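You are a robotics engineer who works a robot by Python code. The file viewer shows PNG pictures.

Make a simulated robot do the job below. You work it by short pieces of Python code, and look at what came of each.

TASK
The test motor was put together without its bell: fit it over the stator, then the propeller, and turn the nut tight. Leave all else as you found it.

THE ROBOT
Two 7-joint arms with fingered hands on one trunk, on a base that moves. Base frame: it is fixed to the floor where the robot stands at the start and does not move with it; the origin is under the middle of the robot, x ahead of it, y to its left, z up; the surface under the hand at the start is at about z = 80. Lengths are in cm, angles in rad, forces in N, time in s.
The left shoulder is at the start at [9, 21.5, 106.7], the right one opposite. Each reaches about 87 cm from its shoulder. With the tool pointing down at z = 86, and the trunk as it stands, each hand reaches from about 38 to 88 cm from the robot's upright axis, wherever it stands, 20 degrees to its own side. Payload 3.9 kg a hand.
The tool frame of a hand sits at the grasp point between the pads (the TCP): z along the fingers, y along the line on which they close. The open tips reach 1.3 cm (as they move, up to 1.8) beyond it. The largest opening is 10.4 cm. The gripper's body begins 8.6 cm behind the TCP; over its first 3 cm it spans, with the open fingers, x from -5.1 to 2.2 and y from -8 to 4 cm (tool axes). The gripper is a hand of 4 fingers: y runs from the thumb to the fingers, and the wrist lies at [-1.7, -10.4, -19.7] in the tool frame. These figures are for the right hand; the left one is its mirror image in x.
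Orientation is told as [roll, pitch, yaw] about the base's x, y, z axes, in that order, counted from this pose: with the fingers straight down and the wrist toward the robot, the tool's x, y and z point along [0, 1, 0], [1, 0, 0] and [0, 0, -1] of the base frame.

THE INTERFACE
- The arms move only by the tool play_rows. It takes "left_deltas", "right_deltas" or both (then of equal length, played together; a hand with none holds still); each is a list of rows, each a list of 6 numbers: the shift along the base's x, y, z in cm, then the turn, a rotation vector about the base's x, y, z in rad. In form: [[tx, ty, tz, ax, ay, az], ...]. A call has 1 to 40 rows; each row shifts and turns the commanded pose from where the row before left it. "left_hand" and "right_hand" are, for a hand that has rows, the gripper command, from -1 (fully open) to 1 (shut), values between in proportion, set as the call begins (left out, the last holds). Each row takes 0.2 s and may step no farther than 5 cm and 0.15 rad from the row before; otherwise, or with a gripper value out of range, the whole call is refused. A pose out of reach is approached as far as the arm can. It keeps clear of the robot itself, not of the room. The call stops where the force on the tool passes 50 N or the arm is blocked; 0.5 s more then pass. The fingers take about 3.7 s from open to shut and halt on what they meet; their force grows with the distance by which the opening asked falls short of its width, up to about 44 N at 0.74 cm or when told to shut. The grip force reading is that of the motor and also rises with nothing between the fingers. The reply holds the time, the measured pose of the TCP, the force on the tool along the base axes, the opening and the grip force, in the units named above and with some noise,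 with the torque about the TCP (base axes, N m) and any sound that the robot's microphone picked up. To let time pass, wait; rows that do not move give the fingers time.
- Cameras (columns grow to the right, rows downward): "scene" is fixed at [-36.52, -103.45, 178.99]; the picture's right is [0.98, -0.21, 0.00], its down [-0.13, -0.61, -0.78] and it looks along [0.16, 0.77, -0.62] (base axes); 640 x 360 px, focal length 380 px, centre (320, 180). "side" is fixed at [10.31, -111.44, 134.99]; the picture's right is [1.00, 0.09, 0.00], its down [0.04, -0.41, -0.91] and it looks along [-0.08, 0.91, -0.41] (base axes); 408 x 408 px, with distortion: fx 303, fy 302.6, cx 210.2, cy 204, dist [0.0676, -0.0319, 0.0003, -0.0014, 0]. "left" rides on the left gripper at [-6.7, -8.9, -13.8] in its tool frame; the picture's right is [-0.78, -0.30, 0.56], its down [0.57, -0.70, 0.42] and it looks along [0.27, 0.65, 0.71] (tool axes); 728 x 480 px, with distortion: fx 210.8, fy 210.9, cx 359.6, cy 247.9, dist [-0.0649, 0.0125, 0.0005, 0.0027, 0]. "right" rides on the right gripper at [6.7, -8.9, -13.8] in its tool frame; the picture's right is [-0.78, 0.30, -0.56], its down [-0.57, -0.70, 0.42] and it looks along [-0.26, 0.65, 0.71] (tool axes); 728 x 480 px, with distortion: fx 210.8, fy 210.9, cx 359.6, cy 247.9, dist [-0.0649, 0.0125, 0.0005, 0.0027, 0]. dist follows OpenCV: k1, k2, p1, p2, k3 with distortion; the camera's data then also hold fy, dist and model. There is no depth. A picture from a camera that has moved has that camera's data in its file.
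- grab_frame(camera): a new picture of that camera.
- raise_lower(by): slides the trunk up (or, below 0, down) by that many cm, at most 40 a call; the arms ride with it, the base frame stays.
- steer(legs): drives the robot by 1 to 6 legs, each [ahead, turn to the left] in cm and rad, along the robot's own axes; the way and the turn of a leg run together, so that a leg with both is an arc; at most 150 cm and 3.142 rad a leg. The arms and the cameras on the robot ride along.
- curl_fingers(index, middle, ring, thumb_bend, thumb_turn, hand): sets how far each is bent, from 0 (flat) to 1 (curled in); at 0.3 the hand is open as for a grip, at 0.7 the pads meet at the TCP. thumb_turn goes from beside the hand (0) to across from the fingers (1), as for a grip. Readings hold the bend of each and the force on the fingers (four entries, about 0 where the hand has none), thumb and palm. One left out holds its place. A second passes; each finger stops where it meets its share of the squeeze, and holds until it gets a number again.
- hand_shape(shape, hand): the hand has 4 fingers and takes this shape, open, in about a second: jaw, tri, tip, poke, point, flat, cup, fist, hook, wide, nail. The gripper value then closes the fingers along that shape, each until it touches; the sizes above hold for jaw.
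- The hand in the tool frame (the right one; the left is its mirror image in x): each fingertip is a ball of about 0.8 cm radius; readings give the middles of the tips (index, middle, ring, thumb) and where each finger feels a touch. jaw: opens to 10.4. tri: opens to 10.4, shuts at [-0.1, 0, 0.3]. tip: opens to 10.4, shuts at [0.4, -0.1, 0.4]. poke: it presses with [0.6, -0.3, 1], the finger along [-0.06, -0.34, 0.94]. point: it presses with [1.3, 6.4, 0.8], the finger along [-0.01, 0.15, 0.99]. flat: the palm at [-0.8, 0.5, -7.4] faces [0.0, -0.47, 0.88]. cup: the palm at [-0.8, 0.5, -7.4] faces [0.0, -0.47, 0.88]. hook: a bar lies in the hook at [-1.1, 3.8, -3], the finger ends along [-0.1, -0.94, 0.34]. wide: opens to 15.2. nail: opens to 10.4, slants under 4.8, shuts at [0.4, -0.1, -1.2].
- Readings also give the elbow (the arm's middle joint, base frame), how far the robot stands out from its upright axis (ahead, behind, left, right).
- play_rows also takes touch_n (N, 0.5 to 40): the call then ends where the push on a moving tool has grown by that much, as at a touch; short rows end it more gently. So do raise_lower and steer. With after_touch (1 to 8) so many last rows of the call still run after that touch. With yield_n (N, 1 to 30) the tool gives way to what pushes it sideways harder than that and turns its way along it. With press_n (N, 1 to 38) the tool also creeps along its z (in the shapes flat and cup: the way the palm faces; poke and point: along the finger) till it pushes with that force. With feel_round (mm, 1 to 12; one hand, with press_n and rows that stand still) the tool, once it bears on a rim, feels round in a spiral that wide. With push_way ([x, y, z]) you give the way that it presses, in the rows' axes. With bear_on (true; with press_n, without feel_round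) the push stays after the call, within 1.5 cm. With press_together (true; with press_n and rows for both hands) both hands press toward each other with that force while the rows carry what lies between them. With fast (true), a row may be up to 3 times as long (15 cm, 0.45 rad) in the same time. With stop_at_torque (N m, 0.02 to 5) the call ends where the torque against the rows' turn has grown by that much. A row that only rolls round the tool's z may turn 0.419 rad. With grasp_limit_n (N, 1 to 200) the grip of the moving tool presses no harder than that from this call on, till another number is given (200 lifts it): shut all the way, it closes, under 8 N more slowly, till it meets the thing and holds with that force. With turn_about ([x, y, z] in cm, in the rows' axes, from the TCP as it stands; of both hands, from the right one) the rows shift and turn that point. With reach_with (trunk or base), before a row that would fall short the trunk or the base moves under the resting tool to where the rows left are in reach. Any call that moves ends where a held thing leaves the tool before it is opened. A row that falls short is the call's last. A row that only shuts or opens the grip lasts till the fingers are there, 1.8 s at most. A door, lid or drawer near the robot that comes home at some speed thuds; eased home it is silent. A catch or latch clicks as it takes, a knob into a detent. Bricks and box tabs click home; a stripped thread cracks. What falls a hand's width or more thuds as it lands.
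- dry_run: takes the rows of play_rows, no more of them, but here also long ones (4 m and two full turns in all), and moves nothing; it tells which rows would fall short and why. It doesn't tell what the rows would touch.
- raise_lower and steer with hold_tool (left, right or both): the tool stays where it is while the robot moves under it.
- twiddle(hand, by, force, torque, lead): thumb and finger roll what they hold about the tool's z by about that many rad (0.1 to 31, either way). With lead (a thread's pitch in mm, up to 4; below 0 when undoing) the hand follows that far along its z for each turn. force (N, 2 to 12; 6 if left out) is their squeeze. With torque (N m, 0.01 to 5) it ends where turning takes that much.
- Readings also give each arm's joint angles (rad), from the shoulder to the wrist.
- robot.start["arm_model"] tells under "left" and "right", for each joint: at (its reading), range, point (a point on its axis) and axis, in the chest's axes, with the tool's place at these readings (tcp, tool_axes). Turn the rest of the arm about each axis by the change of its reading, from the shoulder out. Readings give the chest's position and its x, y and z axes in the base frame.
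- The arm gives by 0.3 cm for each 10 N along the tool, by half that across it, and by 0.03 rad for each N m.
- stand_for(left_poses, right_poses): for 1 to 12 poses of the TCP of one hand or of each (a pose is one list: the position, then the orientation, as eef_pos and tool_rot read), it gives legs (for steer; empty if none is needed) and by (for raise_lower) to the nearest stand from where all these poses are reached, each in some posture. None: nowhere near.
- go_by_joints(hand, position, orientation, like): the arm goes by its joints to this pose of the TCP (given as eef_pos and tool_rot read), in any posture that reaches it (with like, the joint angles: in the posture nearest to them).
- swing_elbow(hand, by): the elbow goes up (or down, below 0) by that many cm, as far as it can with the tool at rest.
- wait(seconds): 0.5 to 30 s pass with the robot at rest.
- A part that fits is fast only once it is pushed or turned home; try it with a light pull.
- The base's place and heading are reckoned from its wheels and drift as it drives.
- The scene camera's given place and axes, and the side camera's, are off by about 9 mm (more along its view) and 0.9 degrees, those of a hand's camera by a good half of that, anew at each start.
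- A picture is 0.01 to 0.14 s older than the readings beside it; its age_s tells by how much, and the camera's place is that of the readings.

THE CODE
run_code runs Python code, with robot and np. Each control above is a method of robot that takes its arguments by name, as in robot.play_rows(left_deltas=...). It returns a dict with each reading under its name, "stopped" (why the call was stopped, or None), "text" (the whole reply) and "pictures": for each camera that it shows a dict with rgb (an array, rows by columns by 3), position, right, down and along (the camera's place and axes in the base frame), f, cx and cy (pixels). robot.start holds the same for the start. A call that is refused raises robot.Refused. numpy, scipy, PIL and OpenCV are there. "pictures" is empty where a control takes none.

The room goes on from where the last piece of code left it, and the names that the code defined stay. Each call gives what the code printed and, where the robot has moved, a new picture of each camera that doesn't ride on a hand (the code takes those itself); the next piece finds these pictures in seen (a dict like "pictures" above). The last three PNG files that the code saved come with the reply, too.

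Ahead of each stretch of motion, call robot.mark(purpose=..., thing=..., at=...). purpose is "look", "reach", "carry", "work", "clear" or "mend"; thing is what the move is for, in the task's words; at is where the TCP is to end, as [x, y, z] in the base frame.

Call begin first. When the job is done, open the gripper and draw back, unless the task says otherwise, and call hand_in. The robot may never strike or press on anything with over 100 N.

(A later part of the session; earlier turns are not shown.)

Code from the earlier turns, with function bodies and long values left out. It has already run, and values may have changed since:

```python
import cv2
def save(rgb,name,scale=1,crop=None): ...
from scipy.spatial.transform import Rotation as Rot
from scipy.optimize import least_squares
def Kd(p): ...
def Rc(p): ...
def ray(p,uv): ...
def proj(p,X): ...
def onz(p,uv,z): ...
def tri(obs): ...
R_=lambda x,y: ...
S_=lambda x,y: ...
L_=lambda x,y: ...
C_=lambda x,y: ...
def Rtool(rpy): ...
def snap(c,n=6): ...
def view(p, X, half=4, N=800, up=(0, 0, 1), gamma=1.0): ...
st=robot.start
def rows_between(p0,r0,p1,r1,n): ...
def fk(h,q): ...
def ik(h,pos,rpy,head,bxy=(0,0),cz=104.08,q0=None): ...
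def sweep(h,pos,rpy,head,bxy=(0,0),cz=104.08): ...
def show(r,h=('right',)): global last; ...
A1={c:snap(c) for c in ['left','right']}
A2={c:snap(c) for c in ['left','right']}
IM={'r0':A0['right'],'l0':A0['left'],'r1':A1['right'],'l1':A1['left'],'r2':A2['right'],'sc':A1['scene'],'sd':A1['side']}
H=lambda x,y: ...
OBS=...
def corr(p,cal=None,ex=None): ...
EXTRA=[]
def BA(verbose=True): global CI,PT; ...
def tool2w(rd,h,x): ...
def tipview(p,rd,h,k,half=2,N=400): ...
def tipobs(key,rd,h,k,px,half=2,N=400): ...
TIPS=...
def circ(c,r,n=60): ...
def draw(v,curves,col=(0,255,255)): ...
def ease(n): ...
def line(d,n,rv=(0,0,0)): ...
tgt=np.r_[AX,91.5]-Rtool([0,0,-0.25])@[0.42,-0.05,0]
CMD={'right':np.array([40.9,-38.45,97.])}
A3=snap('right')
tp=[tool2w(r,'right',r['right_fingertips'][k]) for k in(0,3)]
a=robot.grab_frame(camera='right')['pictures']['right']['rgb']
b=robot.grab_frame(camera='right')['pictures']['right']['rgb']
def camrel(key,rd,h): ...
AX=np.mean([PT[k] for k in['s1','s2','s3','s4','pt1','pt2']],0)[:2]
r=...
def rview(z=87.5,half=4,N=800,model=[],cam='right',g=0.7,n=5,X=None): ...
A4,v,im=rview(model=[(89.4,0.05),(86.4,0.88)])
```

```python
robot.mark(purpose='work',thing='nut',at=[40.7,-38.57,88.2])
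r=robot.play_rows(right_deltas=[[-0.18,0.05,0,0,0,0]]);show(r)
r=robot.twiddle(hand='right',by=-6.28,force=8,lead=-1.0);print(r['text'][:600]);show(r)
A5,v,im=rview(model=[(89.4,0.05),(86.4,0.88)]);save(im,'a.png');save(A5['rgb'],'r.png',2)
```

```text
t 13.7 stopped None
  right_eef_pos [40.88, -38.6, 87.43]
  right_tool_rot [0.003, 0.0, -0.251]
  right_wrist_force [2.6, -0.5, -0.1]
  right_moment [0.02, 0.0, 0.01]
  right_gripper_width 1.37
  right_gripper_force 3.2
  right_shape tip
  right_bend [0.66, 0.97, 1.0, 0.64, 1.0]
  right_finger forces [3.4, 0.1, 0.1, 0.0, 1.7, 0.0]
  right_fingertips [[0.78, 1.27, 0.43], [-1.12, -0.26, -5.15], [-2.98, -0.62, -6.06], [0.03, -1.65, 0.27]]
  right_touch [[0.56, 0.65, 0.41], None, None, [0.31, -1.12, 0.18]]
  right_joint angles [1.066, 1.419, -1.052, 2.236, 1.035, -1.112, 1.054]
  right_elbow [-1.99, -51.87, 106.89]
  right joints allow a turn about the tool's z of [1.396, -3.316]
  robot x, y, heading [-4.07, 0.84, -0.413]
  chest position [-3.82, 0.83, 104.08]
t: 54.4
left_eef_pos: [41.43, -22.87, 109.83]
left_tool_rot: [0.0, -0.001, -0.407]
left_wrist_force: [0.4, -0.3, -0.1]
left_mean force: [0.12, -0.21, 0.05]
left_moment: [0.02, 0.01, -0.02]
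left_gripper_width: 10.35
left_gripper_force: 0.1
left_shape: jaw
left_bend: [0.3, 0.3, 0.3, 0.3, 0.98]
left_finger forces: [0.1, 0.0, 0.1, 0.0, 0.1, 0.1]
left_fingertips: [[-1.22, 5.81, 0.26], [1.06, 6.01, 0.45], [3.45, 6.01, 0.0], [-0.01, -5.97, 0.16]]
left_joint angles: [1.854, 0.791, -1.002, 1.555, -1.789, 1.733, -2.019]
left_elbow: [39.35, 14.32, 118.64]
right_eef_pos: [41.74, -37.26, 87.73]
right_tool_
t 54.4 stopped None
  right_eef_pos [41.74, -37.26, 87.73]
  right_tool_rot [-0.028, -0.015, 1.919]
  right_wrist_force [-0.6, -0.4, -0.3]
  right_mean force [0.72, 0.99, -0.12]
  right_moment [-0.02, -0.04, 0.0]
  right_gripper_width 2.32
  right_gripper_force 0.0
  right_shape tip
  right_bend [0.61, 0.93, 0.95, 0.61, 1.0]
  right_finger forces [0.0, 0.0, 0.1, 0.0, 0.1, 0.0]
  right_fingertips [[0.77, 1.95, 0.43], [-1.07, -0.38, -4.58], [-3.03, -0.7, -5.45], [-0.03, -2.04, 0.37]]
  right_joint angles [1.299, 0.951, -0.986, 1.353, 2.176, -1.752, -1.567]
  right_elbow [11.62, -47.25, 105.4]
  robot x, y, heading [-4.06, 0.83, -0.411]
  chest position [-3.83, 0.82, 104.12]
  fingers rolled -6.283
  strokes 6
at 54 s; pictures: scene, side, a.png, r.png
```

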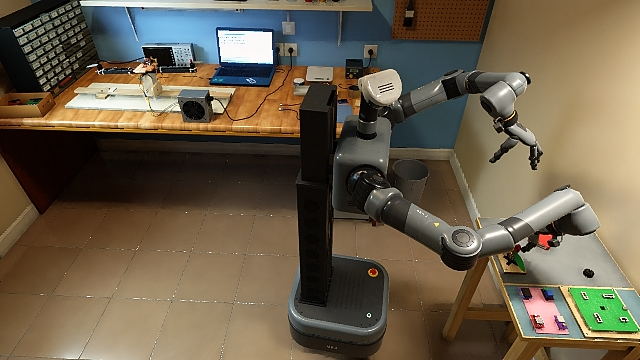

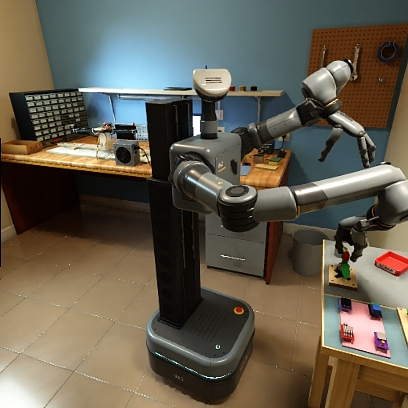

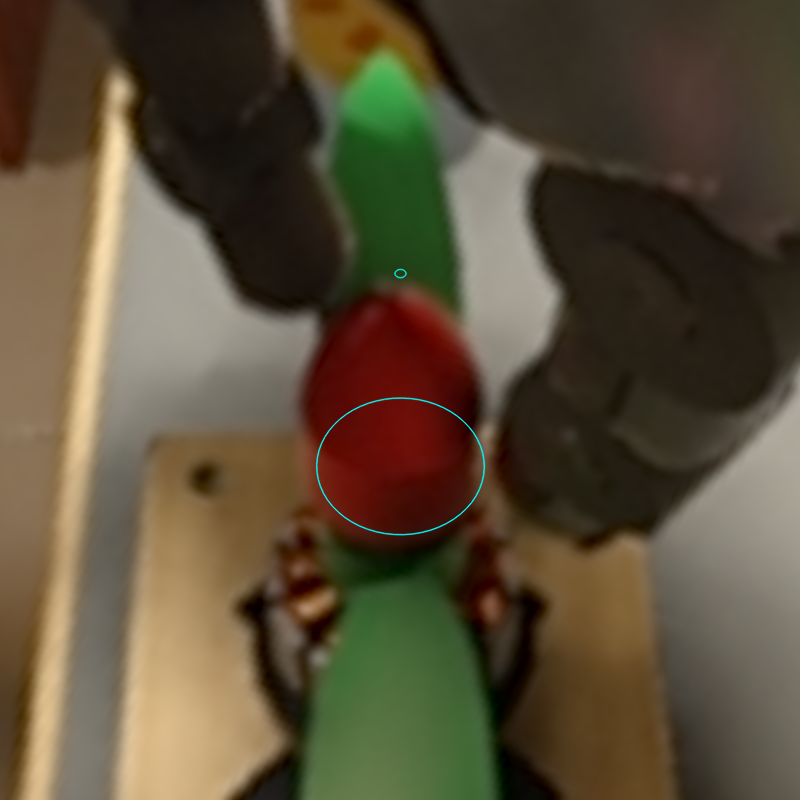

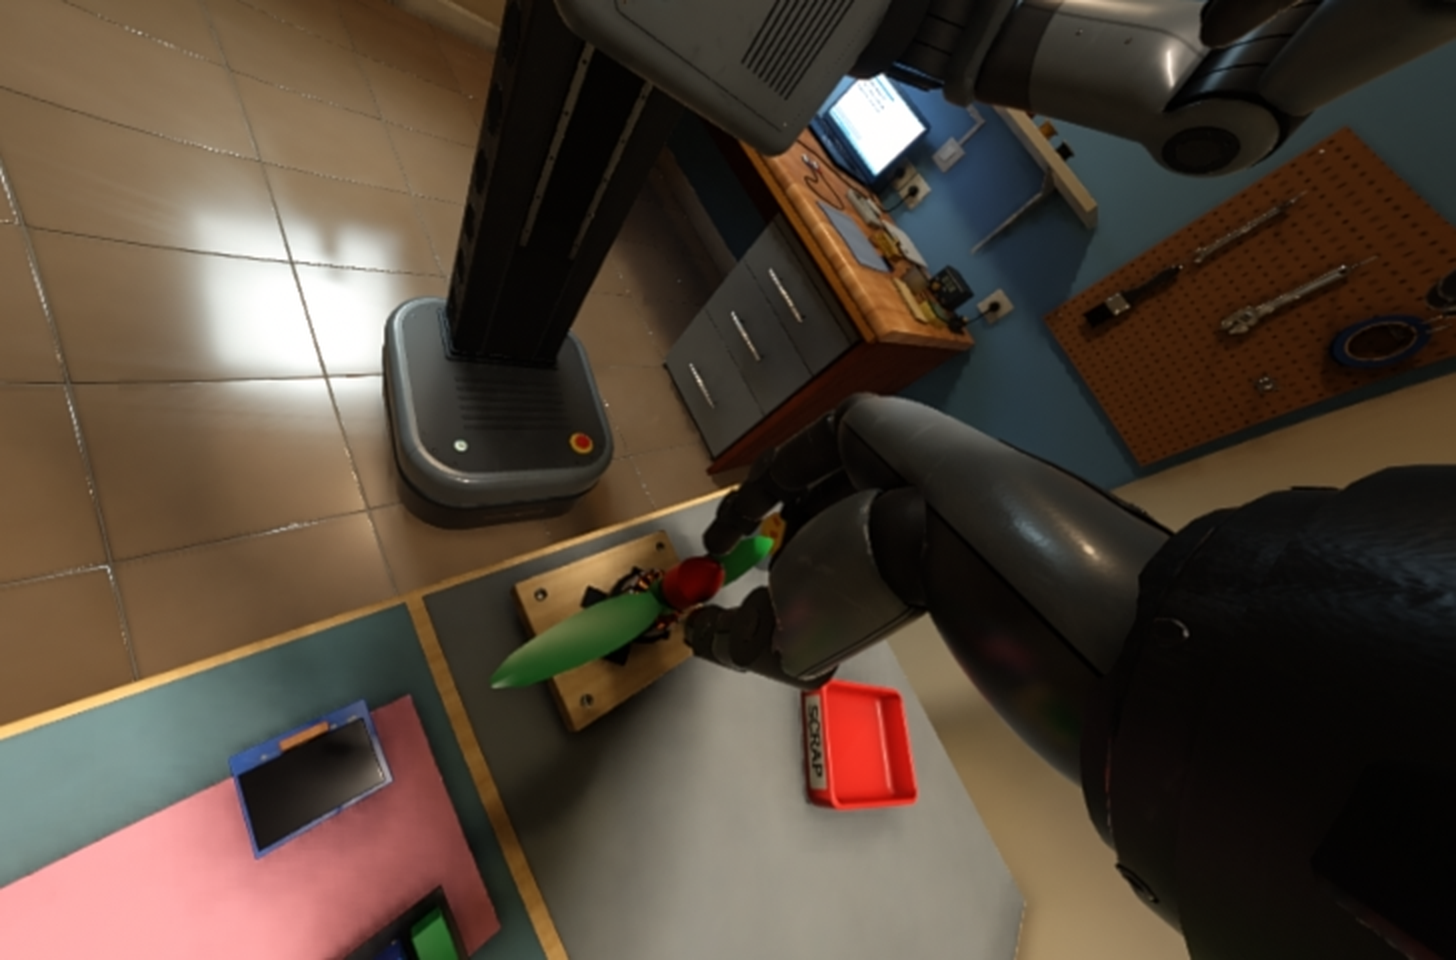

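```python
print(r['text'][600:])
IM['r5']=A5
for n,uv in dict(s1=H(661,547),s2=H(541.5,595),s3=H(587,701),pt2=H(491,685)).items():
    print(n,proj(corr(A5),PT[n])*2);OBS[n]['r5']=uv
IM['r4']=A4
save(A4['rgb'],'r.png',2)
print(onz(corr(A5),H(367,510),0),onz(corr(A5),H(107,566),0))
BA(True)
AX=np.mean([PT[k] for k in['s1','s2','s3','s4','pt1','pt2']],0)[:2];print(AX)
```

```text
rot: [-0.028, -0.015, 1.919]
right_wrist_force: [-0.6, -0.4, -0.3]
right_mean force: [0.72, 0.99, -0.12]
right_moment: [-0.02, -0.04, 0.0]
right_gripper_width: 2.32
right_gripper_force: 0.0
right_shape: tip
right_bend: [0.61, 0.93, 0.95, 0.61, 1.0]
right_finger forces: [0.0, 0.0, 0.1, 0.0, 0.1, 0.0]
right_fingertips: [[0.77, 1.95, 0.43], [-1.07, -0.38, -4.58], [-3.03, -0.7, -5.45], [-0.03, -2.04, 0.37]]
right_joint angles: [1.299, 0.951, -0.986, 1.353, 2.176, -1.752, -1.567]
right_elbow: [11.62, -47.25, 105.4]
trunk travel left (down, up): [-49.4, 44.6]
robot x, y, heading: [-4.06, 0.83, -0.411]
stands out: [70.8, 23.5, 36.9, 45.5]
chest position: [-3.83, 0.82, 104.12]
chest axes: [[0.9181, -0.3963, -0.0002], [0.3963, 0.9181, 0.0001], [0.0002, -0.0002, 1.0]]
fingers rolled: -6.283
strokes: 6
s1 [[662.455 547.644]]
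s2 [[543.339 595.497]]
s3 [[591.488 701.569]]
pt2 [[493.74  684.088]]
[ -0.721 -29.531   0.   ] [ -8.915 -61.906   0.   ]
left [ 0.328 -0.567 -0.095 -0.007 -0.009  0.002] +- [0.071 0.081 0.104 0.002 0.002 0.002]
right [-0.2    0.023 -0.1    0.004 -0.003 -0.011] +- [0.053 0.055 0.077 0.002 0.002 0.002]
scene [-0.073 -0.502  0.872 -0.013  0.005 -0.001] +- [0.479 0.6   0.658 0.005 0.004 0.005]
side [-0.671  0.168  0.145  0.001  0.007  0.012] +- [0.551 0.506 0.583 0.005 0.005 0.009]
drift [ 0.001 -0.093 -0.007]
T1 [ 41.55 -16.71  79.83] [0.06 0.07 0.11] {'r0': (-0.2, 0.1), 'l0': (0.2, -1.1), 'r1': (-0.2, 0.7), 'l1': (-0.1, 0.3), 'r2': (-0.3, 0.1), 'sd': (-0.0, -0.0), 'r3': (0.3, -0.3)}
T2 [ 80.27 -26.86  79.82] [0.17 0.1  0.12] {'r0': (-1.2, -0.4), 'l0': (0.1, 0.4), 'r1': (0.6, -0.5), 'r2': (-0.0, 0.2), 'sc': (0.3, 0.2), 'r3': (0.2, -0.1)}
T3 [ 29.61 -61.77  79.82] [0.07 0.08 0.12] {'r0': (0.0, 0.0), 'r1': (0.0, 0.2), 'l1': (0.0, -0.4), 'r2': (-0.3, 0.2), 'sc': (0.6, -0.6), 'r3': (-0.1, 0.0)}
bell [ 44.12 -26.43  82.55] [0.06 0.05 0.11] {'r0': (0.1, 0.0), 'l0': (-0.2, 0.0), 'r1': (-0.1, -0.1), 'l1': (0.3, -0.3), 'r2': (0.3, -0.0), 'sd': (0.4, -0.4), 'r3': (-0.4, 0.2)}
s1 [ 39.28 -34.23  81.18] [0.05 0.05 0.11] {'r0': (0.1, -0.1), 'r1': (0.0, -0.3), 'l1': (0.2, 0.2), 'r2': (0.0, 0.1), 'sd': (-0.0, 0.2), 'sc': (-0.2, 0.3), 'r3': (-0.1, -0.1), 'r5': (-0.0, 0.1)}
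s2 [ 37.44 -41.18  81.19] [0.05 0.05 0.11] {'r0': (-0.0, -0.3), 'r1': (0.0, 0.3), 'l1': (-0.2, -0.1), 'r2': (-0.2, 0.0), 'sd': (0.2, 0.0), 'r3': (0.0, 0.2), 'r5': (-0.1, 0.0)}
s3 [ 42.44 -42.48  81.17] [0.06 0.05 0.11] {'r1': (0.3, -0.2), 'l1': (0.7, 0.2), 'sd': (-0.1, 0.3), 'r5': (0.3, 0.0)}
s4 [ 44.26 -35.6   81.17] [0.06 0.06 0.11] {'l0': (0.0, 0.1), 'r1': (-0.3, -0.2), 'l1': (0.2, -0.4), 'r2': (0.0, -0.1), 'sd': (-0.1, 0.1)}
pt1 [ 42.79 -31.04  85.41] [0.05 0.05 0.11] {'r0': (0.2, 0.4), 'l0': (0.0, 0.3), 'r1': (-0.2, 0.1), 'l1': (-0.0, 0.9), 'r2': (0.4, -0.7), 'sc': (-0.3, -0.6), 'r3': (0.2, -0.0)}
pt2 [ 38.91 -45.71  85.41] [0.05 0.05 0.12] {'r0': (0.0, -0.1), 'r1': (-0.1, 0.2), 'l1': (-0.6, -0.7), 'sc': (-0.4, 0.5), 'sd': (-0.3, -0.3), 'r5': (-0.1, -0.1)}
f1 [49.02 26.65 -0.03] [0.22 0.25 0.2 ] {'r0': (0.4, -0.7), 'r2': (0.1, 0.3), 'l0': (-0.0, -0.1), 'r3': (-0.3, 0.3)}
f2 [ 31.37 -37.75   0.01] [0.2  0.21 0.2 ] {'r0': (-0.2, 1.8), 'r1': (0.4, -0.4), 'l1': (-0.7, 0.3)}
r0 [ 0.007  0.011 -0.001 -0.    -0.     0.   ]
l0 [-0.007 -0.015 -0.051  0.     0.    -0.   ]
r1 [-0.038  0.003  0.002 -0.001 -0.002  0.   ]
l1 [-0.024 -0.029  0.044 -0.    -0.     0.001]
r2 [ 0.036  0.013 -0.005 -0.     0.001 -0.   ]
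sc [ 0.     0.005  0.001 -0.    -0.    -0.   ]
sd [-0.004 -0.    -0.001  0.     0.    -0.   ]
r3 [ 0.008 -0.004  0.005  0.002  0.001 -0.   ]
r5 [ 0.02   0.016  0.007  0.    -0.    -0.   ]
r4 [ 0.  0.  0. -0.  0. -0.]
[ 40.856 -38.371]
at 54 s; pictures: r.png
```

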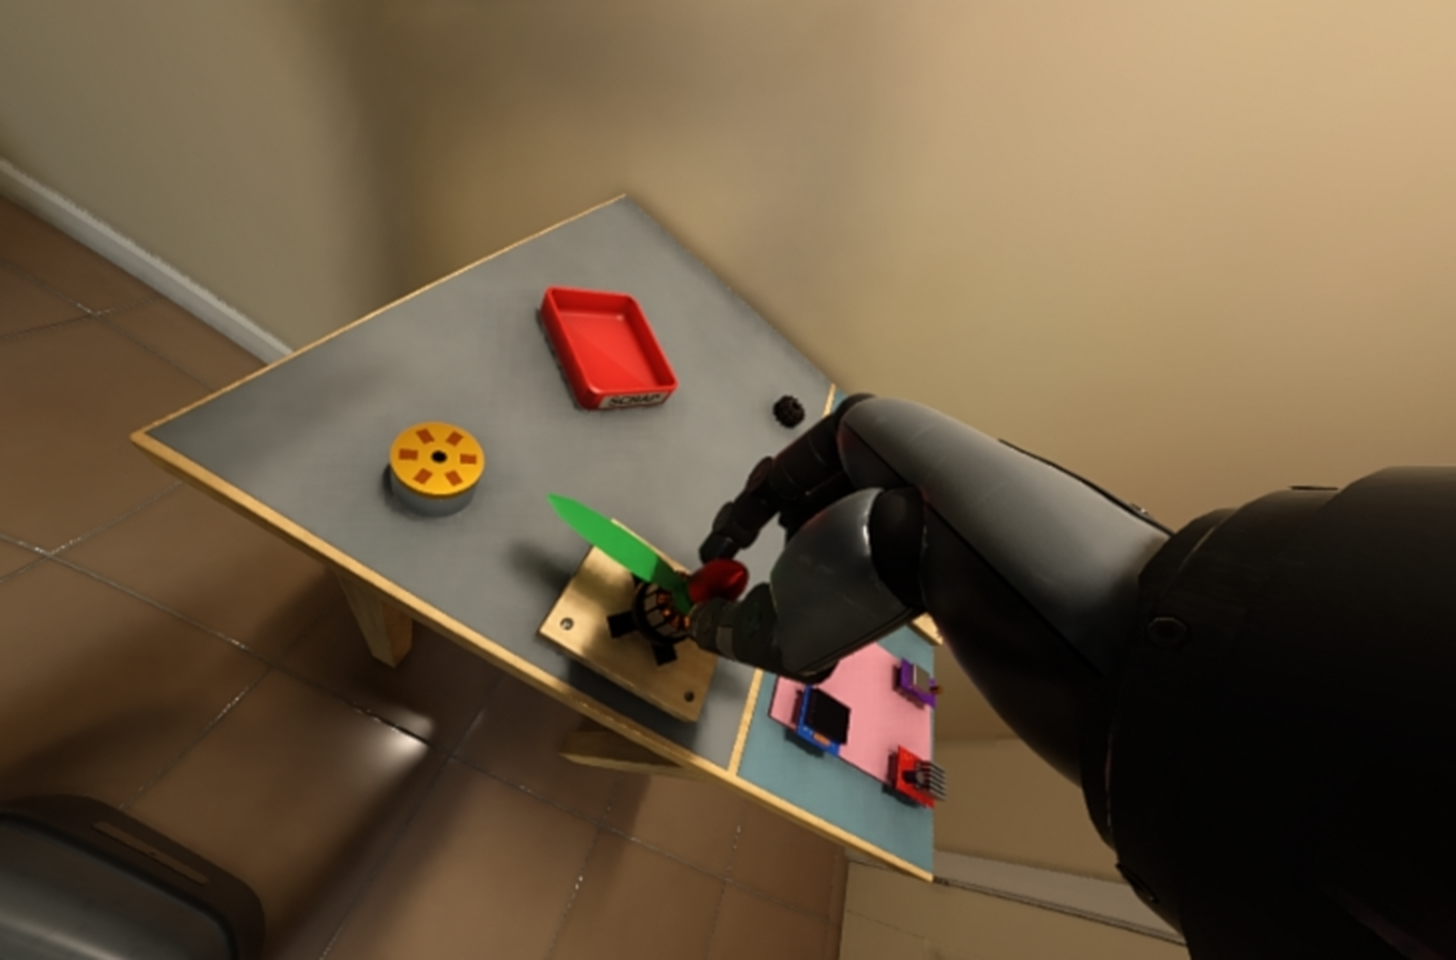

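```python
PC={'right':np.array([0.39,-0.1,0.36]),'left':np.array([-0.39,-0.1,0.36])}
def pinch(rd,h='right',c=None): return tool2w(rd,h,PC[h] if c is None else c)
def poses2rows(p0,Rm0,poses):
    rows=[];p=np.array(p0,float);R=Rm0
    for q,Q in poses:
        rows.append([float(x) for x in np.r_[q-p,Rot.from_matrix(Q@R.T).as_rotvec()]]);p=q;R=Q
    return rows
def prof(n,ramp=3):
    w=np.minimum(1,np.minimum(np.arange(1,n+1),np.arange(n,0,-1))/(ramp+0.5));return np.cumsum(w)/w.sum()
def swing(h,to,yaw,n,k=None,c=None,rd=None,hold=0):
    # pinch point goes to 'to' (within k rows), yaw goes to 'yaw' over n rows, tilt goes to zero
    rd=last if rd is None else rd;c=PC[h] if c is None else np.array(c)
    p0=np.array(rd[h+'_eef_pos']);r0=np.array(rd[h+'_tool_rot']);c0=pinch(rd,h,c)
    s=np.r_[np.zeros(hold),prof(n)];u=s if k is None else np.r_[prof(k,1),np.ones(n+hold-k)]
    poses=[]
    for a,b in zip(s,u):
        Q=Rot.from_euler('z',(yaw-r0[2])*a).as_matrix()@Rtool([r0[0]*(1-b),r0[1]*(1-b),r0[2]])
        poses.append((c0+(np.array(to)-c0)*b-Q@c,Q))
    return poses2rows(p0,Rtool(r0),poses)
def brief(r,h='right'):
    global last
    last=r
    t=r.get(h+'_touch');ft=r[h+'_fingertips']
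    s=f"t{r['t']} stop={r['stopped']} pinch={pinch(r,h).round(2)} rot={r[h+'_tool_rot']} F={r[h+'_wrist_force']} mF={r.get(h+'_mean force')} M={r[h+'_moment']} w={r[h+'_gripper_width']} ff={r[h+'_finger forces']} tips={ft[0]},{ft[3]} touch={t}"
    if t and t[0] and t[3]: s+=f" touchmid={tool2w(r,h,(np.array(t[0])+t[3])/2).round(2)}"
    known=('pictures','text','t','stopped','chest axes','stands out','trunk travel left (down, up)','robot x, y, heading','chest position')
    ex={k:v for k,v in r.items() if k not in known and not k.startswith('left') and not k.startswith('right')}
    ex.update({k:v for k,v in r.items() if k.startswith(h) and k not in robot.start and not any(x in k for x in('_touch','mean force','joints allow'))})
    print(s,ex if ex else '')
AXR=np.array([40.78,-38.28])
robot.mark(purpose='work',thing='nut',at=[40.7,-38.65,87.5])
rows=swing('right',[*AXR,87.12],-0.5,20,k=4,hold=3)
print(robot.dry_run(right_deltas=rows)['text'])
r=robot.play_rows(right_deltas=rows,right_hand=0.42);brief(r)
A6,v,im=rview(model=[(89.4,0.05),(86.4,0.88)]);save(im,'a.png');save(A6['rgb'],'r.png',2)
```

```text
every row is in reach
right fingertips at the last pose, as now bent (base frame): [[42.7, -38.8, 87.0], [39.8, -39.4, 92.1], [38.6, -40.9, 92.9], [38.8, -37.6, 87.2]]
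t59.4 stop=None pinch=[ 40.74 -38.2   87.18] rot=[-0.001, -0.001, -0.499] F=[0.1, 0.0, 0.5] mF=None M=[-0.03, 0.01, -0.01] w=2.84 ff=[0.0, 0.0, 0.1, 0.1, 0.0, 0.0] tips=[0.79, 2.19, 0.44],[-0.06, -2.47, 0.35] touch=None
at 59 s; pictures: scene, side, a.png, r.png
```

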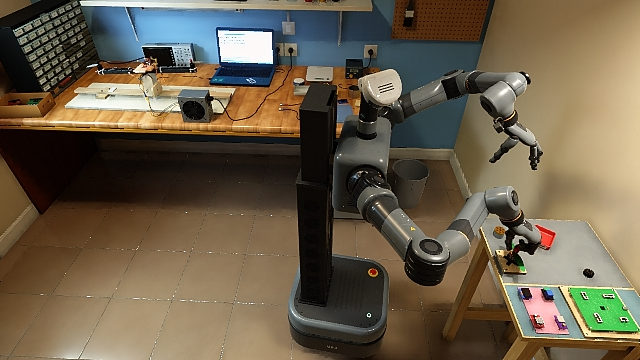

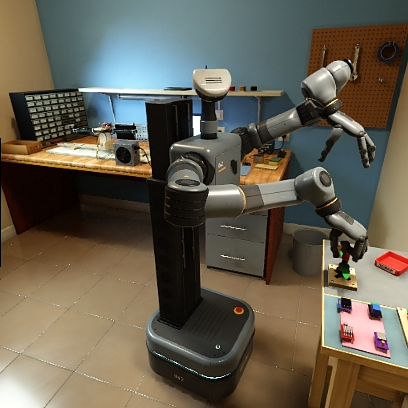

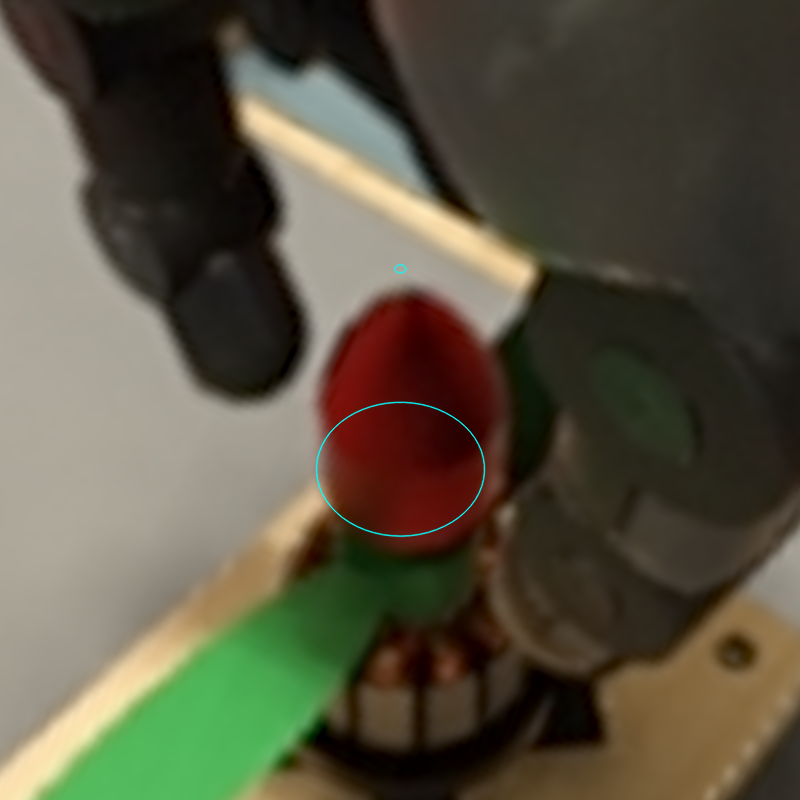

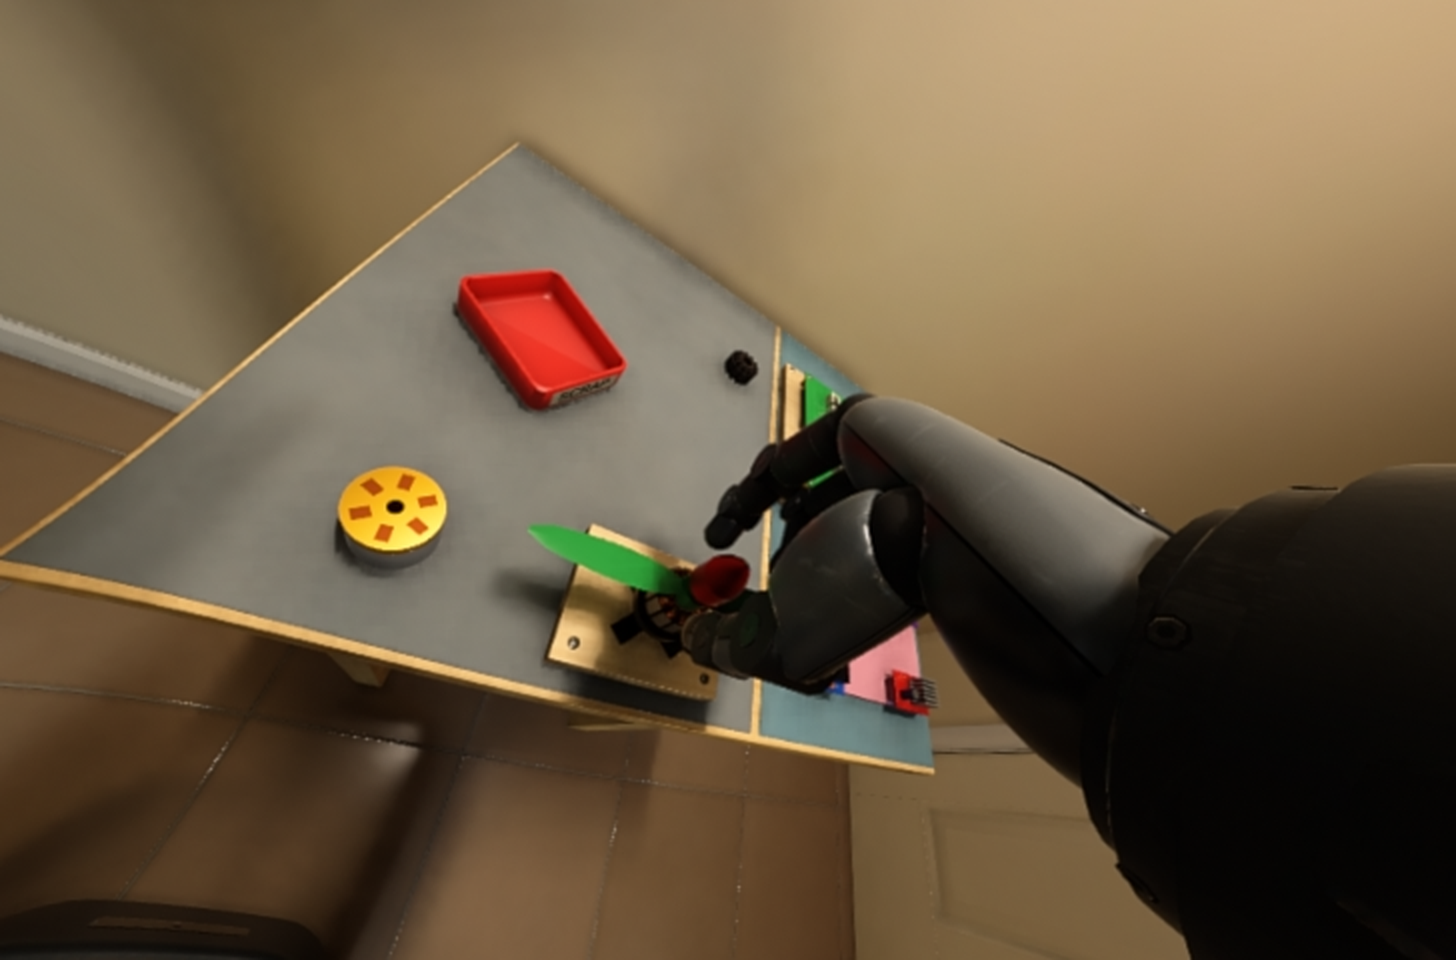

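```python
def ortho(p,X,half=1.0,N=100):
    u,w=np.meshgrid(np.linspace(-half,half,N),np.linspace(-half,half,N))
    W=np.c_[X[0]+u.ravel(),X[1]+w.ravel(),np.full(N*N,X[2])]
    m=(proj(p,W)-0.5).astype(np.float32).reshape(N,N,2)
    return cv2.remap(p['img'],m[...,0],m[...,1],cv2.INTER_CUBIC),u,w
def darkspot(p,X,rad=0.5):
    X=np.array(X,float)
    for it in range(4):
        im,u,w=ortho(p,X,rad,41);g=im[...,0];rr=np.hypot(u,w)
        ring=g[(rr>rad*0.85)&(rr<rad)];bg=np.median(ring)
        wt=np.clip((bg*0.9-g)/(bg*0.15),0,1)*(rr<rad)
        if wt.sum()<5:return None
        m=(wt>0.5).astype(np.uint8)
        if m.sum()<3:return None
        hull=cv2.convexHull(np.argwhere(m)[:,::-1].astype(np.int32).copy());m2=np.zeros_like(m);cv2.fillConvexPoly(m2,hull,1);wt=np.maximum(wt,m2)
        X=X+[(wt*u).sum()/wt.sum(),(wt*w).sum()/wt.sum(),0]
    if ring.std()/bg>0.15:return None
    return X
def localize(p,names=('s1','s2','s3','s4','bell'),verbose=True):
    q=corr(p);ob={}
    for n in names:
        X=darkspot(q,PT[n],0.6 if n=='bell' else 0.5)
        if X is not None and np.linalg.norm(X-PT[n])<0.5:ob[n]=proj(q,X)[0]
    if not ob: print('no features');q['ob']={};q['ex']=np.zeros(6);return q
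    def f(e):return np.r_[((proj(corr(p,None,e),[PT[n] for n in ob])-np.array(list(ob.values())))/0.25).ravel(),e/[.07,.07,.07,.0015,.0015,.0015]]
    s=least_squares(f,np.zeros(6),loss='soft_l1');q=corr(p,None,s.x);q['ob']=ob;q['ex']=s.x
    if verbose:print(list(ob),s.x,(s.fun[:-6]*0.25).round(1))
    return q
out=[]
for p in(A4,A5,A6):
    q=localize(p);v=view(q,[*AX,87],2.5,500,gamma=0.6)
    out.append(draw(v,[circ([*AX,z],rr) for z,rr in[(89.1,0.05),(86.2,0.88)]]))
save(np.hstack(out),'a.png')
```

```text
['s1', 's2', 'bell'] [ 0.003 -0.026  0.052 -0.001 -0.     0.   ] [-0.  -0.   0.2  0.  -0.   0. ]
['s1', 's2', 's3'] [ 0.011  0.069 -0.062  0.     0.    -0.001] [ 0.1  0.3  0.1  0.1 -0.3 -1.7]
['s1', 'bell'] [ 0.133 -0.032 -0.003 -0.    -0.001 -0.   ] [-0.1 -0.   0.1 -0. ]
at 59 s; pictures: a.png
```

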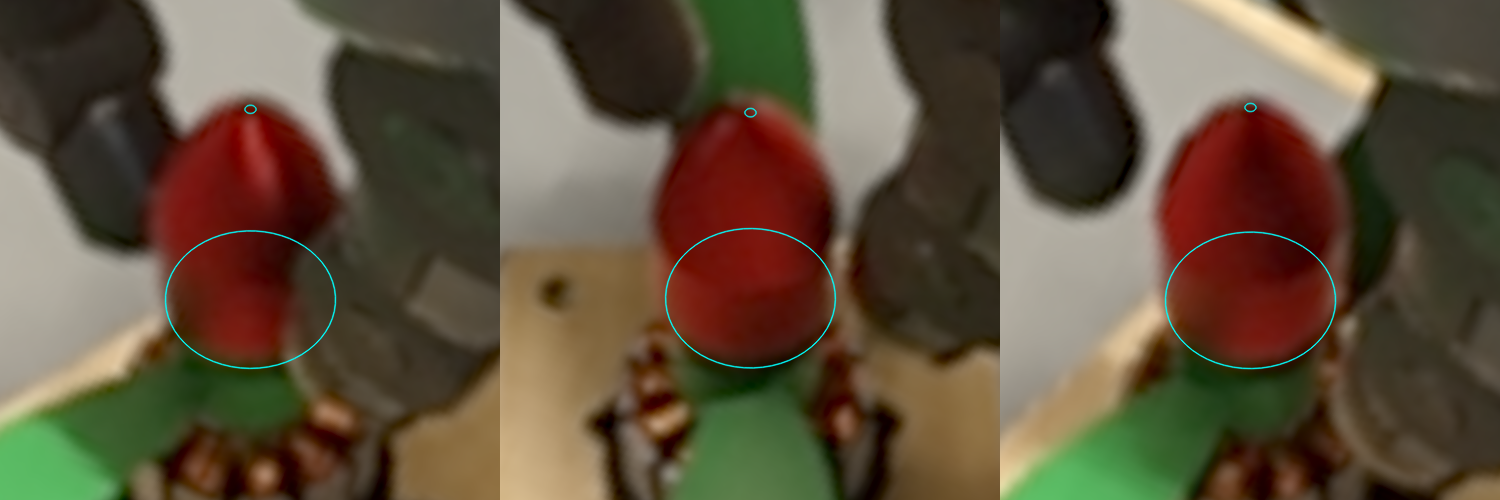

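```python
r=robot.play_rows(right_deltas=[[0,0,-0.12,0,0,0]]+[[0]*6]*5,right_hand=1,grasp_limit_n=24);brief(r)
A7,v,im=rview(model=[(89.1,0.05),(86.25,0.88)]);save(im,'a.png');q=localize(A7)
```

```text
t61.0 stop=None pinch=[ 40.81 -37.92  86.89] rot=[0.0, 0.001, -0.495] F=[1.4, 4.7, 0.0] mF=[1.43, 1.69, -0.06] M=[0.0, -0.04, -0.05] w=1.05 ff=[21.7, 0.0, 0.0, 0.0, 20.9, 0.0] tips=[0.8, 1.11, 0.5],[-0.17, -1.53, 0.18] touch=[[0.54, 0.7, 0.45], None, None, [-0.15, -0.91, 0.24]] touchmid=[ 40.71 -38.09  86.91] 
['s1', 's2', 'bell'] [-0.008  0.045  0.053  0.     0.    -0.001] [-0.3 -0.1  0.3  0.2  0.  -0. ]
at 61 s; pictures: scene, side, a.png
```

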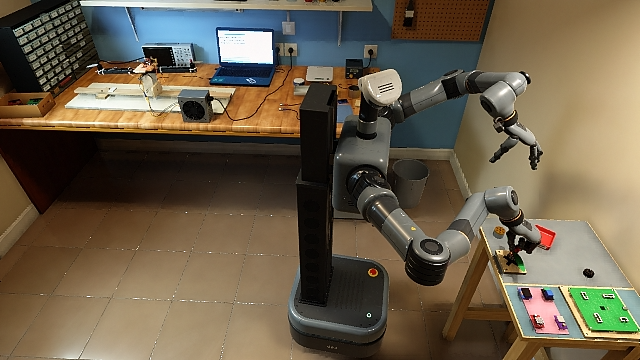

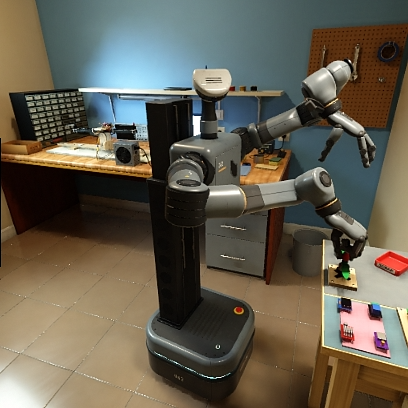

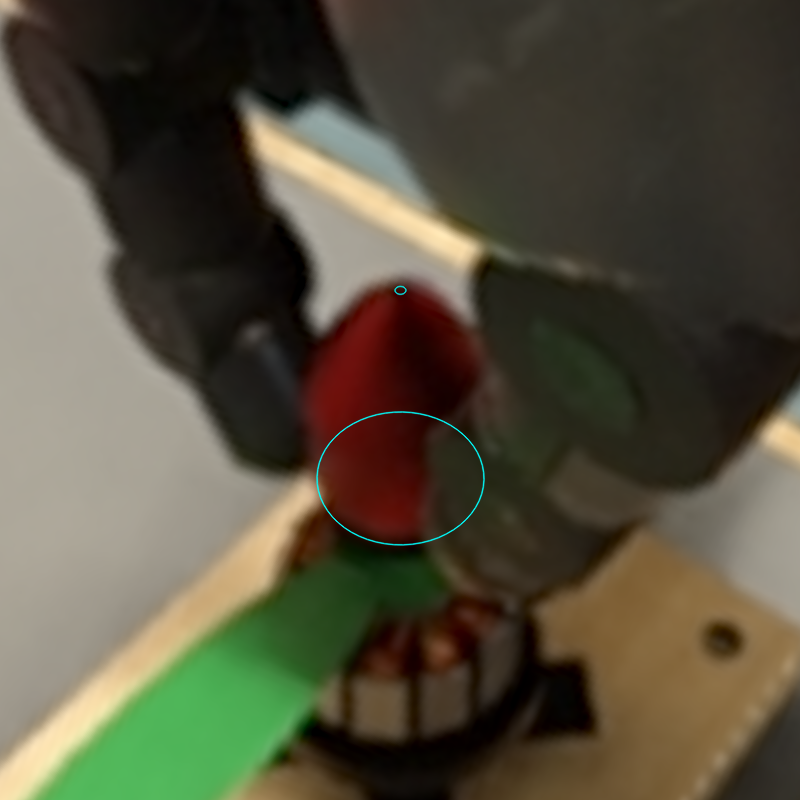

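```python
r=robot.play_rows(right_deltas=[[0]*6,[0.07,-0.075,0,0,0,0],[0.06,-0.075,0,0,0,0],[0]*6],right_hand=0.6);brief(r)
r=robot.play_rows(right_deltas=[[0]*6]*5,right_hand=1,grasp_limit_n=18);brief(r)
A7,v,im=rview(model=[(89.1,0.05),(86.25,0.88)]);save(im,'a.png');q=localize(A7)
```

```text
t63.3 stop=None pinch=[ 40.99 -38.43  87.02] rot=[-0.002, 0.001, -0.497] F=[-1.5, -0.1, 0.8] mF=None M=[0.0, -0.01, -0.01] w=2.31 ff=[0.0, 0.1, 0.0, 0.0, 0.6, 0.0] tips=[0.78, 1.7, 0.43],[-0.04, -1.97, 0.21] touch=[None, None, None, [0.03, -1.13, 0.14]] 
t65.4 stop=None pinch=[ 41.  -38.4  87. ] rot=[-0.002, 0.001, -0.497] F=[1.4, 2.3, 0.0] mF=[0.86, 0.59, 0.02] M=[-0.01, 0.01, -0.02] w=1.56 ff=[11.2, 0.0, 0.0, 0.1, 10.3, 0.1] tips=[0.8, 1.07, 0.41],[-0.1, -1.87, 0.19] touch=[[0.44, 0.66, 0.44], None, None, [0.13, -1.17, 0.18]] touchmid=[ 40.81 -38.42  87.05] 
['s1', 's2', 'bell'] [-0.002 -0.055 -0.005 -0.001  0.     0.   ] [-0.1 -0.   0.1 -0.   0.1  0.1]
at 65 s; pictures: scene, side, a.png
```

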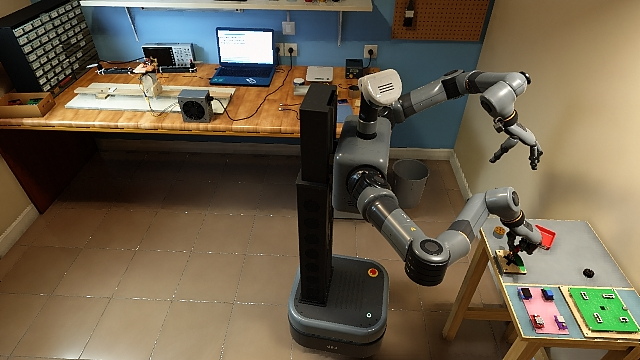

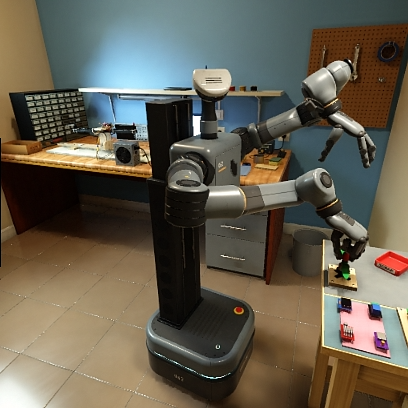

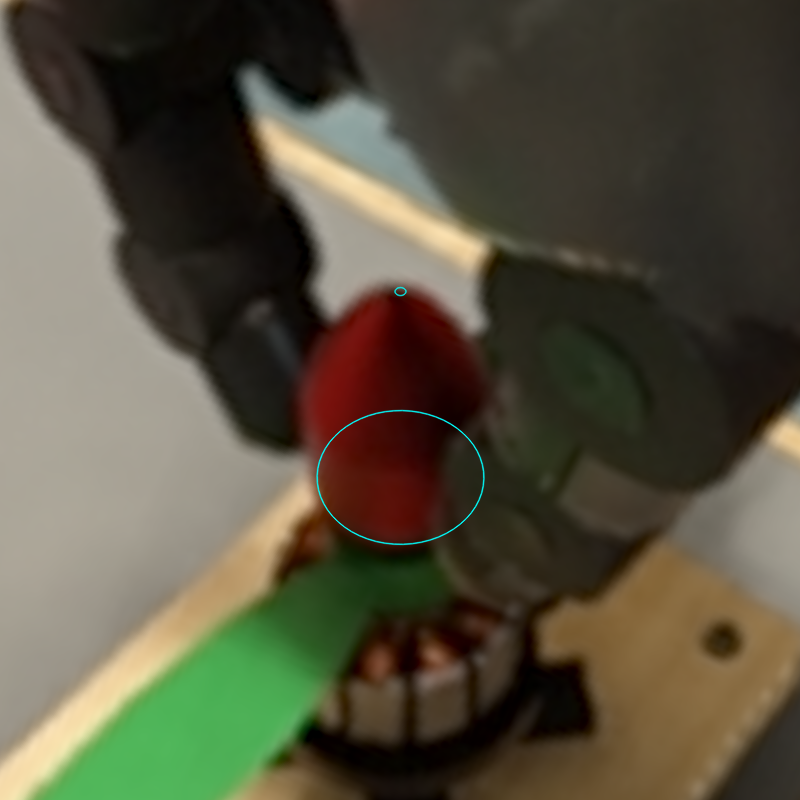

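```python
AXR=np.array([40.82,-38.36])
def turnrows(ang,n,dz=0,rd=None,ramp=2,ax=None):
    rd=last if rd is None else rd;ax=AXR if ax is None else ax
    p0=np.array(rd['right_eef_pos']);Q0=Rtool(rd['right_tool_rot']);c=np.r_[ax,0];poses=[]
    for a in prof(n,ramp):
        Rz=Rot.from_euler('z',ang*a).as_matrix();poses.append((c+Rz@(p0-c)+[0,0,dz*a],Rz@Q0))
    return poses2rows(p0,Q0,poses)
r=robot.play_rows(right_deltas=turnrows(0.5,6,0.0),stop_at_torque=0.5);brief(r)
A8,v,im=rview(model=[(89.1,0.05),(86.25,0.88)]);save(im,'a.png');q=localize(A8)
```

```text
t67.0 stop=None pinch=[ 40.93 -38.44  86.87] rot=[-0.006, 0.002, -0.008] F=[2.7, -0.8, 0.6] mF=None M=[0.0, 0.0, -0.16] w=1.48 ff=[17.1, 0.0, 0.0, 0.0, 14.5, 0.0] tips=[0.74, 1.08, 0.33],[0.08, -1.61, 0.16] touch=[[0.69, 0.62, 0.33], None, None, [0.26, -1.22, 0.14]] touchmid=[ 40.73 -38.35  86.99] 
['s1', 's2', 'bell'] [ 0.085 -0.033  0.066 -0.    -0.001 -0.   ] [-0.1  0.   0.1  0.   0.1 -0.1]
at 67 s; pictures: scene, side, a.png
```

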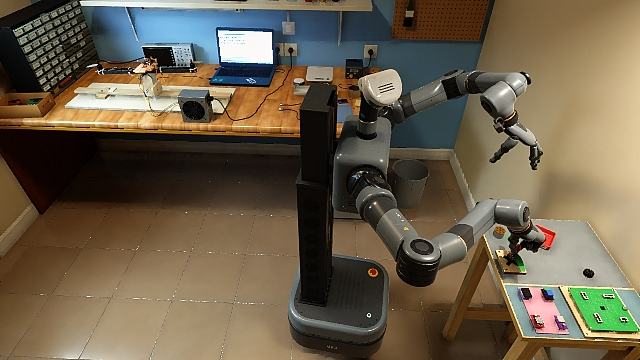

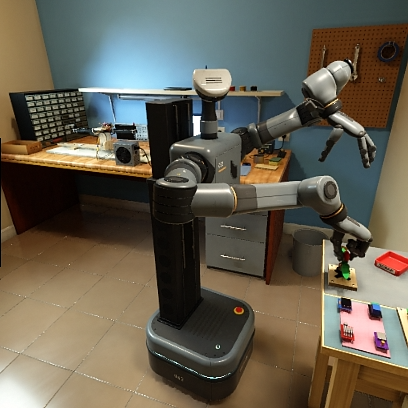

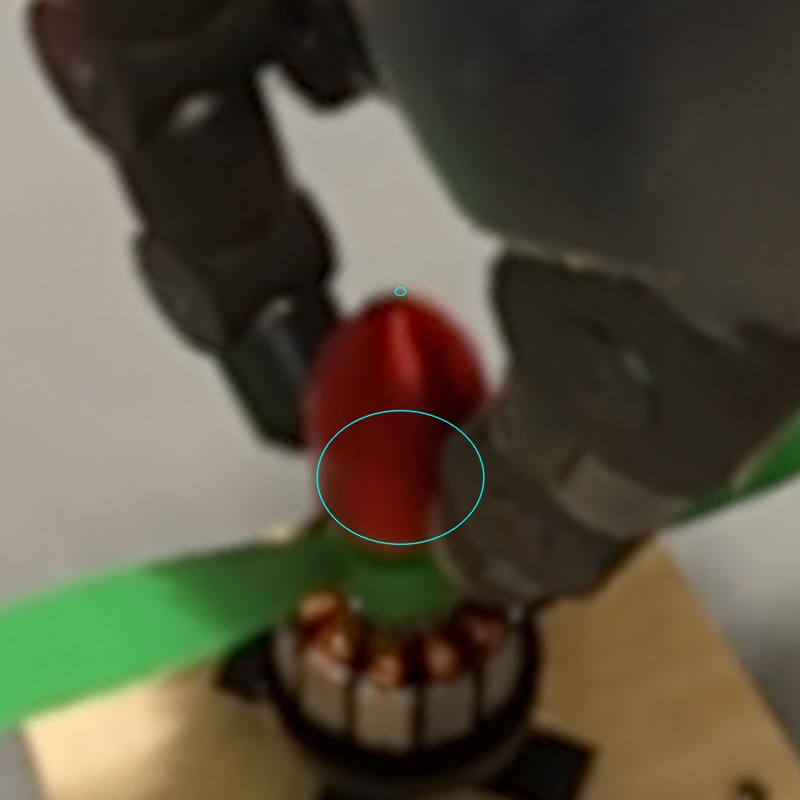

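```python
r=robot.play_rows(right_deltas=[[0]*6]*3,right_hand=1,grasp_limit_n=30);brief(r)
r=robot.play_rows(right_deltas=turnrows(0.35,6,0.02),stop_at_torque=0.2);brief(r)
A8,v,im=rview(model=[(89.1,0.05),(86.25,0.88)]);save(im,'a.png');q=localize(A8)
```

```text
t67.8 stop=None pinch=[ 40.91 -38.27  86.88] rot=[-0.004, 0.0, -0.008] F=[1.4, 0.4, 0.4] mF=[2.22, 0.04, -0.12] M=[-0.03, -0.01, -0.23] w=1.11 ff=[27.3, 0.0, 0.0, 0.1, 25.2, 0.0] tips=[0.78, 1.06, 0.39],[-0.11, -1.59, 0.28] touch=[[0.7, 0.57, 0.4], None, None, [-0.01, -0.94, 0.19]] touchmid=[ 40.83 -38.31  86.94] 
t69.4 stop=None pinch=[ 40.87 -38.14  86.89] rot=[-0.006, -0.005, 0.357] F=[2.0, 5.1, -1.3] mF=None M=[0.04, -0.05, 0.01] w=1.0 ff=[31.3, 0.0, 0.0, 0.0, 27.2, 0.0] tips=[0.81, 0.93, 0.3],[-0.53, -1.53, 0.19] touch=[[0.49, 0.47, 0.31], None, None, [-0.22, -0.97, 0.11]] touchmid=[ 40.82 -38.43  87.04] 
['s1', 's2', 'bell'] [-0.     0.016  0.067  0.    -0.     0.   ] [-0.2 -0.2  0.1  0.1  0.1 -0. ]
at 69 s; pictures: scene, side, a.png
```

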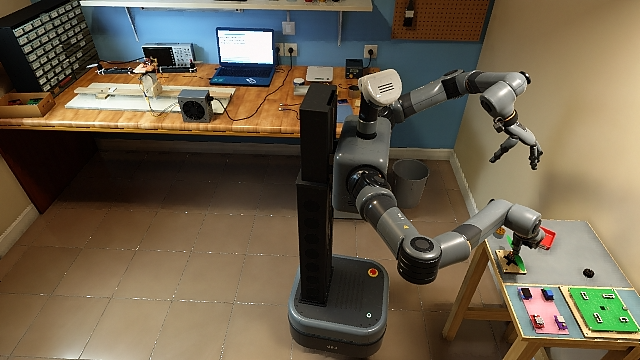

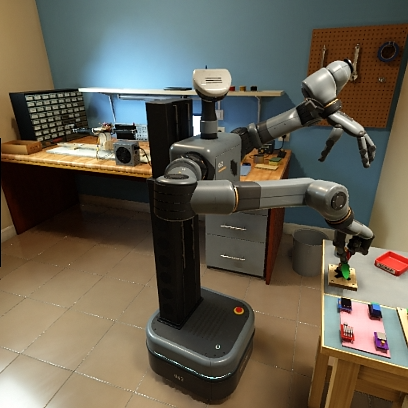

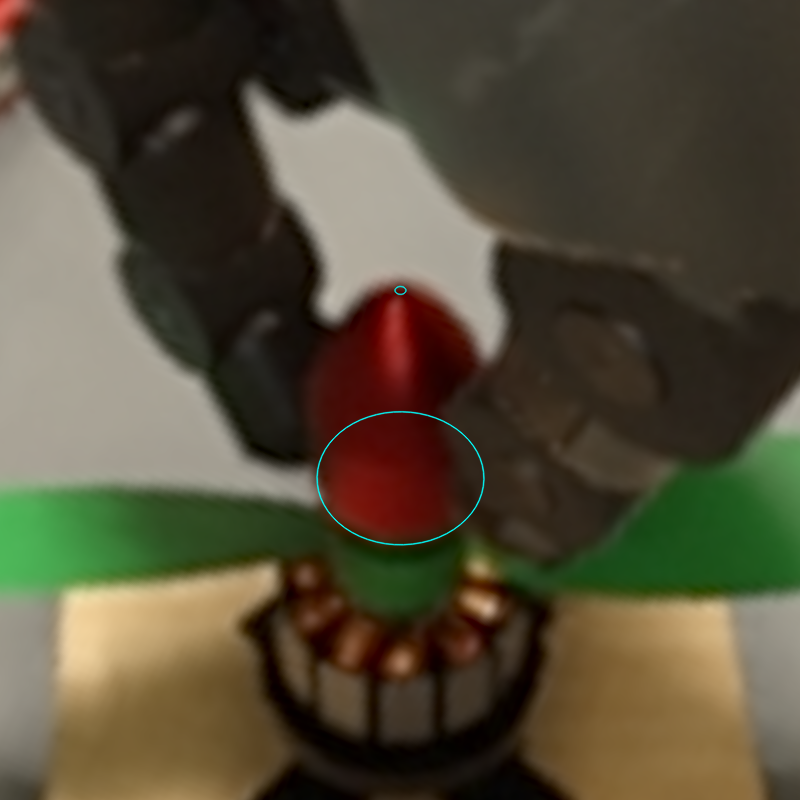

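```python
r=robot.play_rows(right_deltas=[[0]*6]*3,right_hand=1,grasp_limit_n=8);brief(r)
r=robot.play_rows(right_deltas=turnrows(1.1,10,0.08),stop_at_torque=0.2);brief(r)
A8,v,im=rview(model=[(89.1,0.05),(86.25,0.88)]);save(im,'a.png');q=localize(A8)
```

```text
t70.5 stop=None pinch=[ 41.   -38.37  86.99] rot=[-0.01, -0.006, 0.352] F=[2.1, -1.5, 0.8] mF=[2.62, 0.47, 0.72] M=[0.02, -0.02, 0.03] w=1.27 ff=[10.5, 0.0, 0.0, 0.0, 8.8, 0.0] tips=[0.85, 1.09, 0.42],[0.15, -1.72, 0.29] touch=[[0.71, 0.75, 0.41], None, None, [0.3, -1.08, 0.29]] touchmid=[ 40.9  -38.29  86.99] 
t73.0 stop=None pinch=[ 40.84 -38.05  87.11] rot=[-0.005, -0.006, 1.454] F=[1.7, 0.3, -0.1] mF=None M=[0.04, -0.01, -0.02] w=1.19 ff=[6.8, 0.0, 0.0, 0.0, 6.8, 0.1] tips=[0.85, 1.09, 0.42],[0.05, -1.81, 0.27] touch=[[0.73, 0.51, 0.43], None, None, [0.21, -1.18, 0.31]] touchmid=[ 40.74 -38.28  87.1 ] 
['s2'] [ 0.042 -0.024  0.002 -0.    -0.    -0.   ] [0. 0.]
at 73 s; pictures: scene, side, a.png
```

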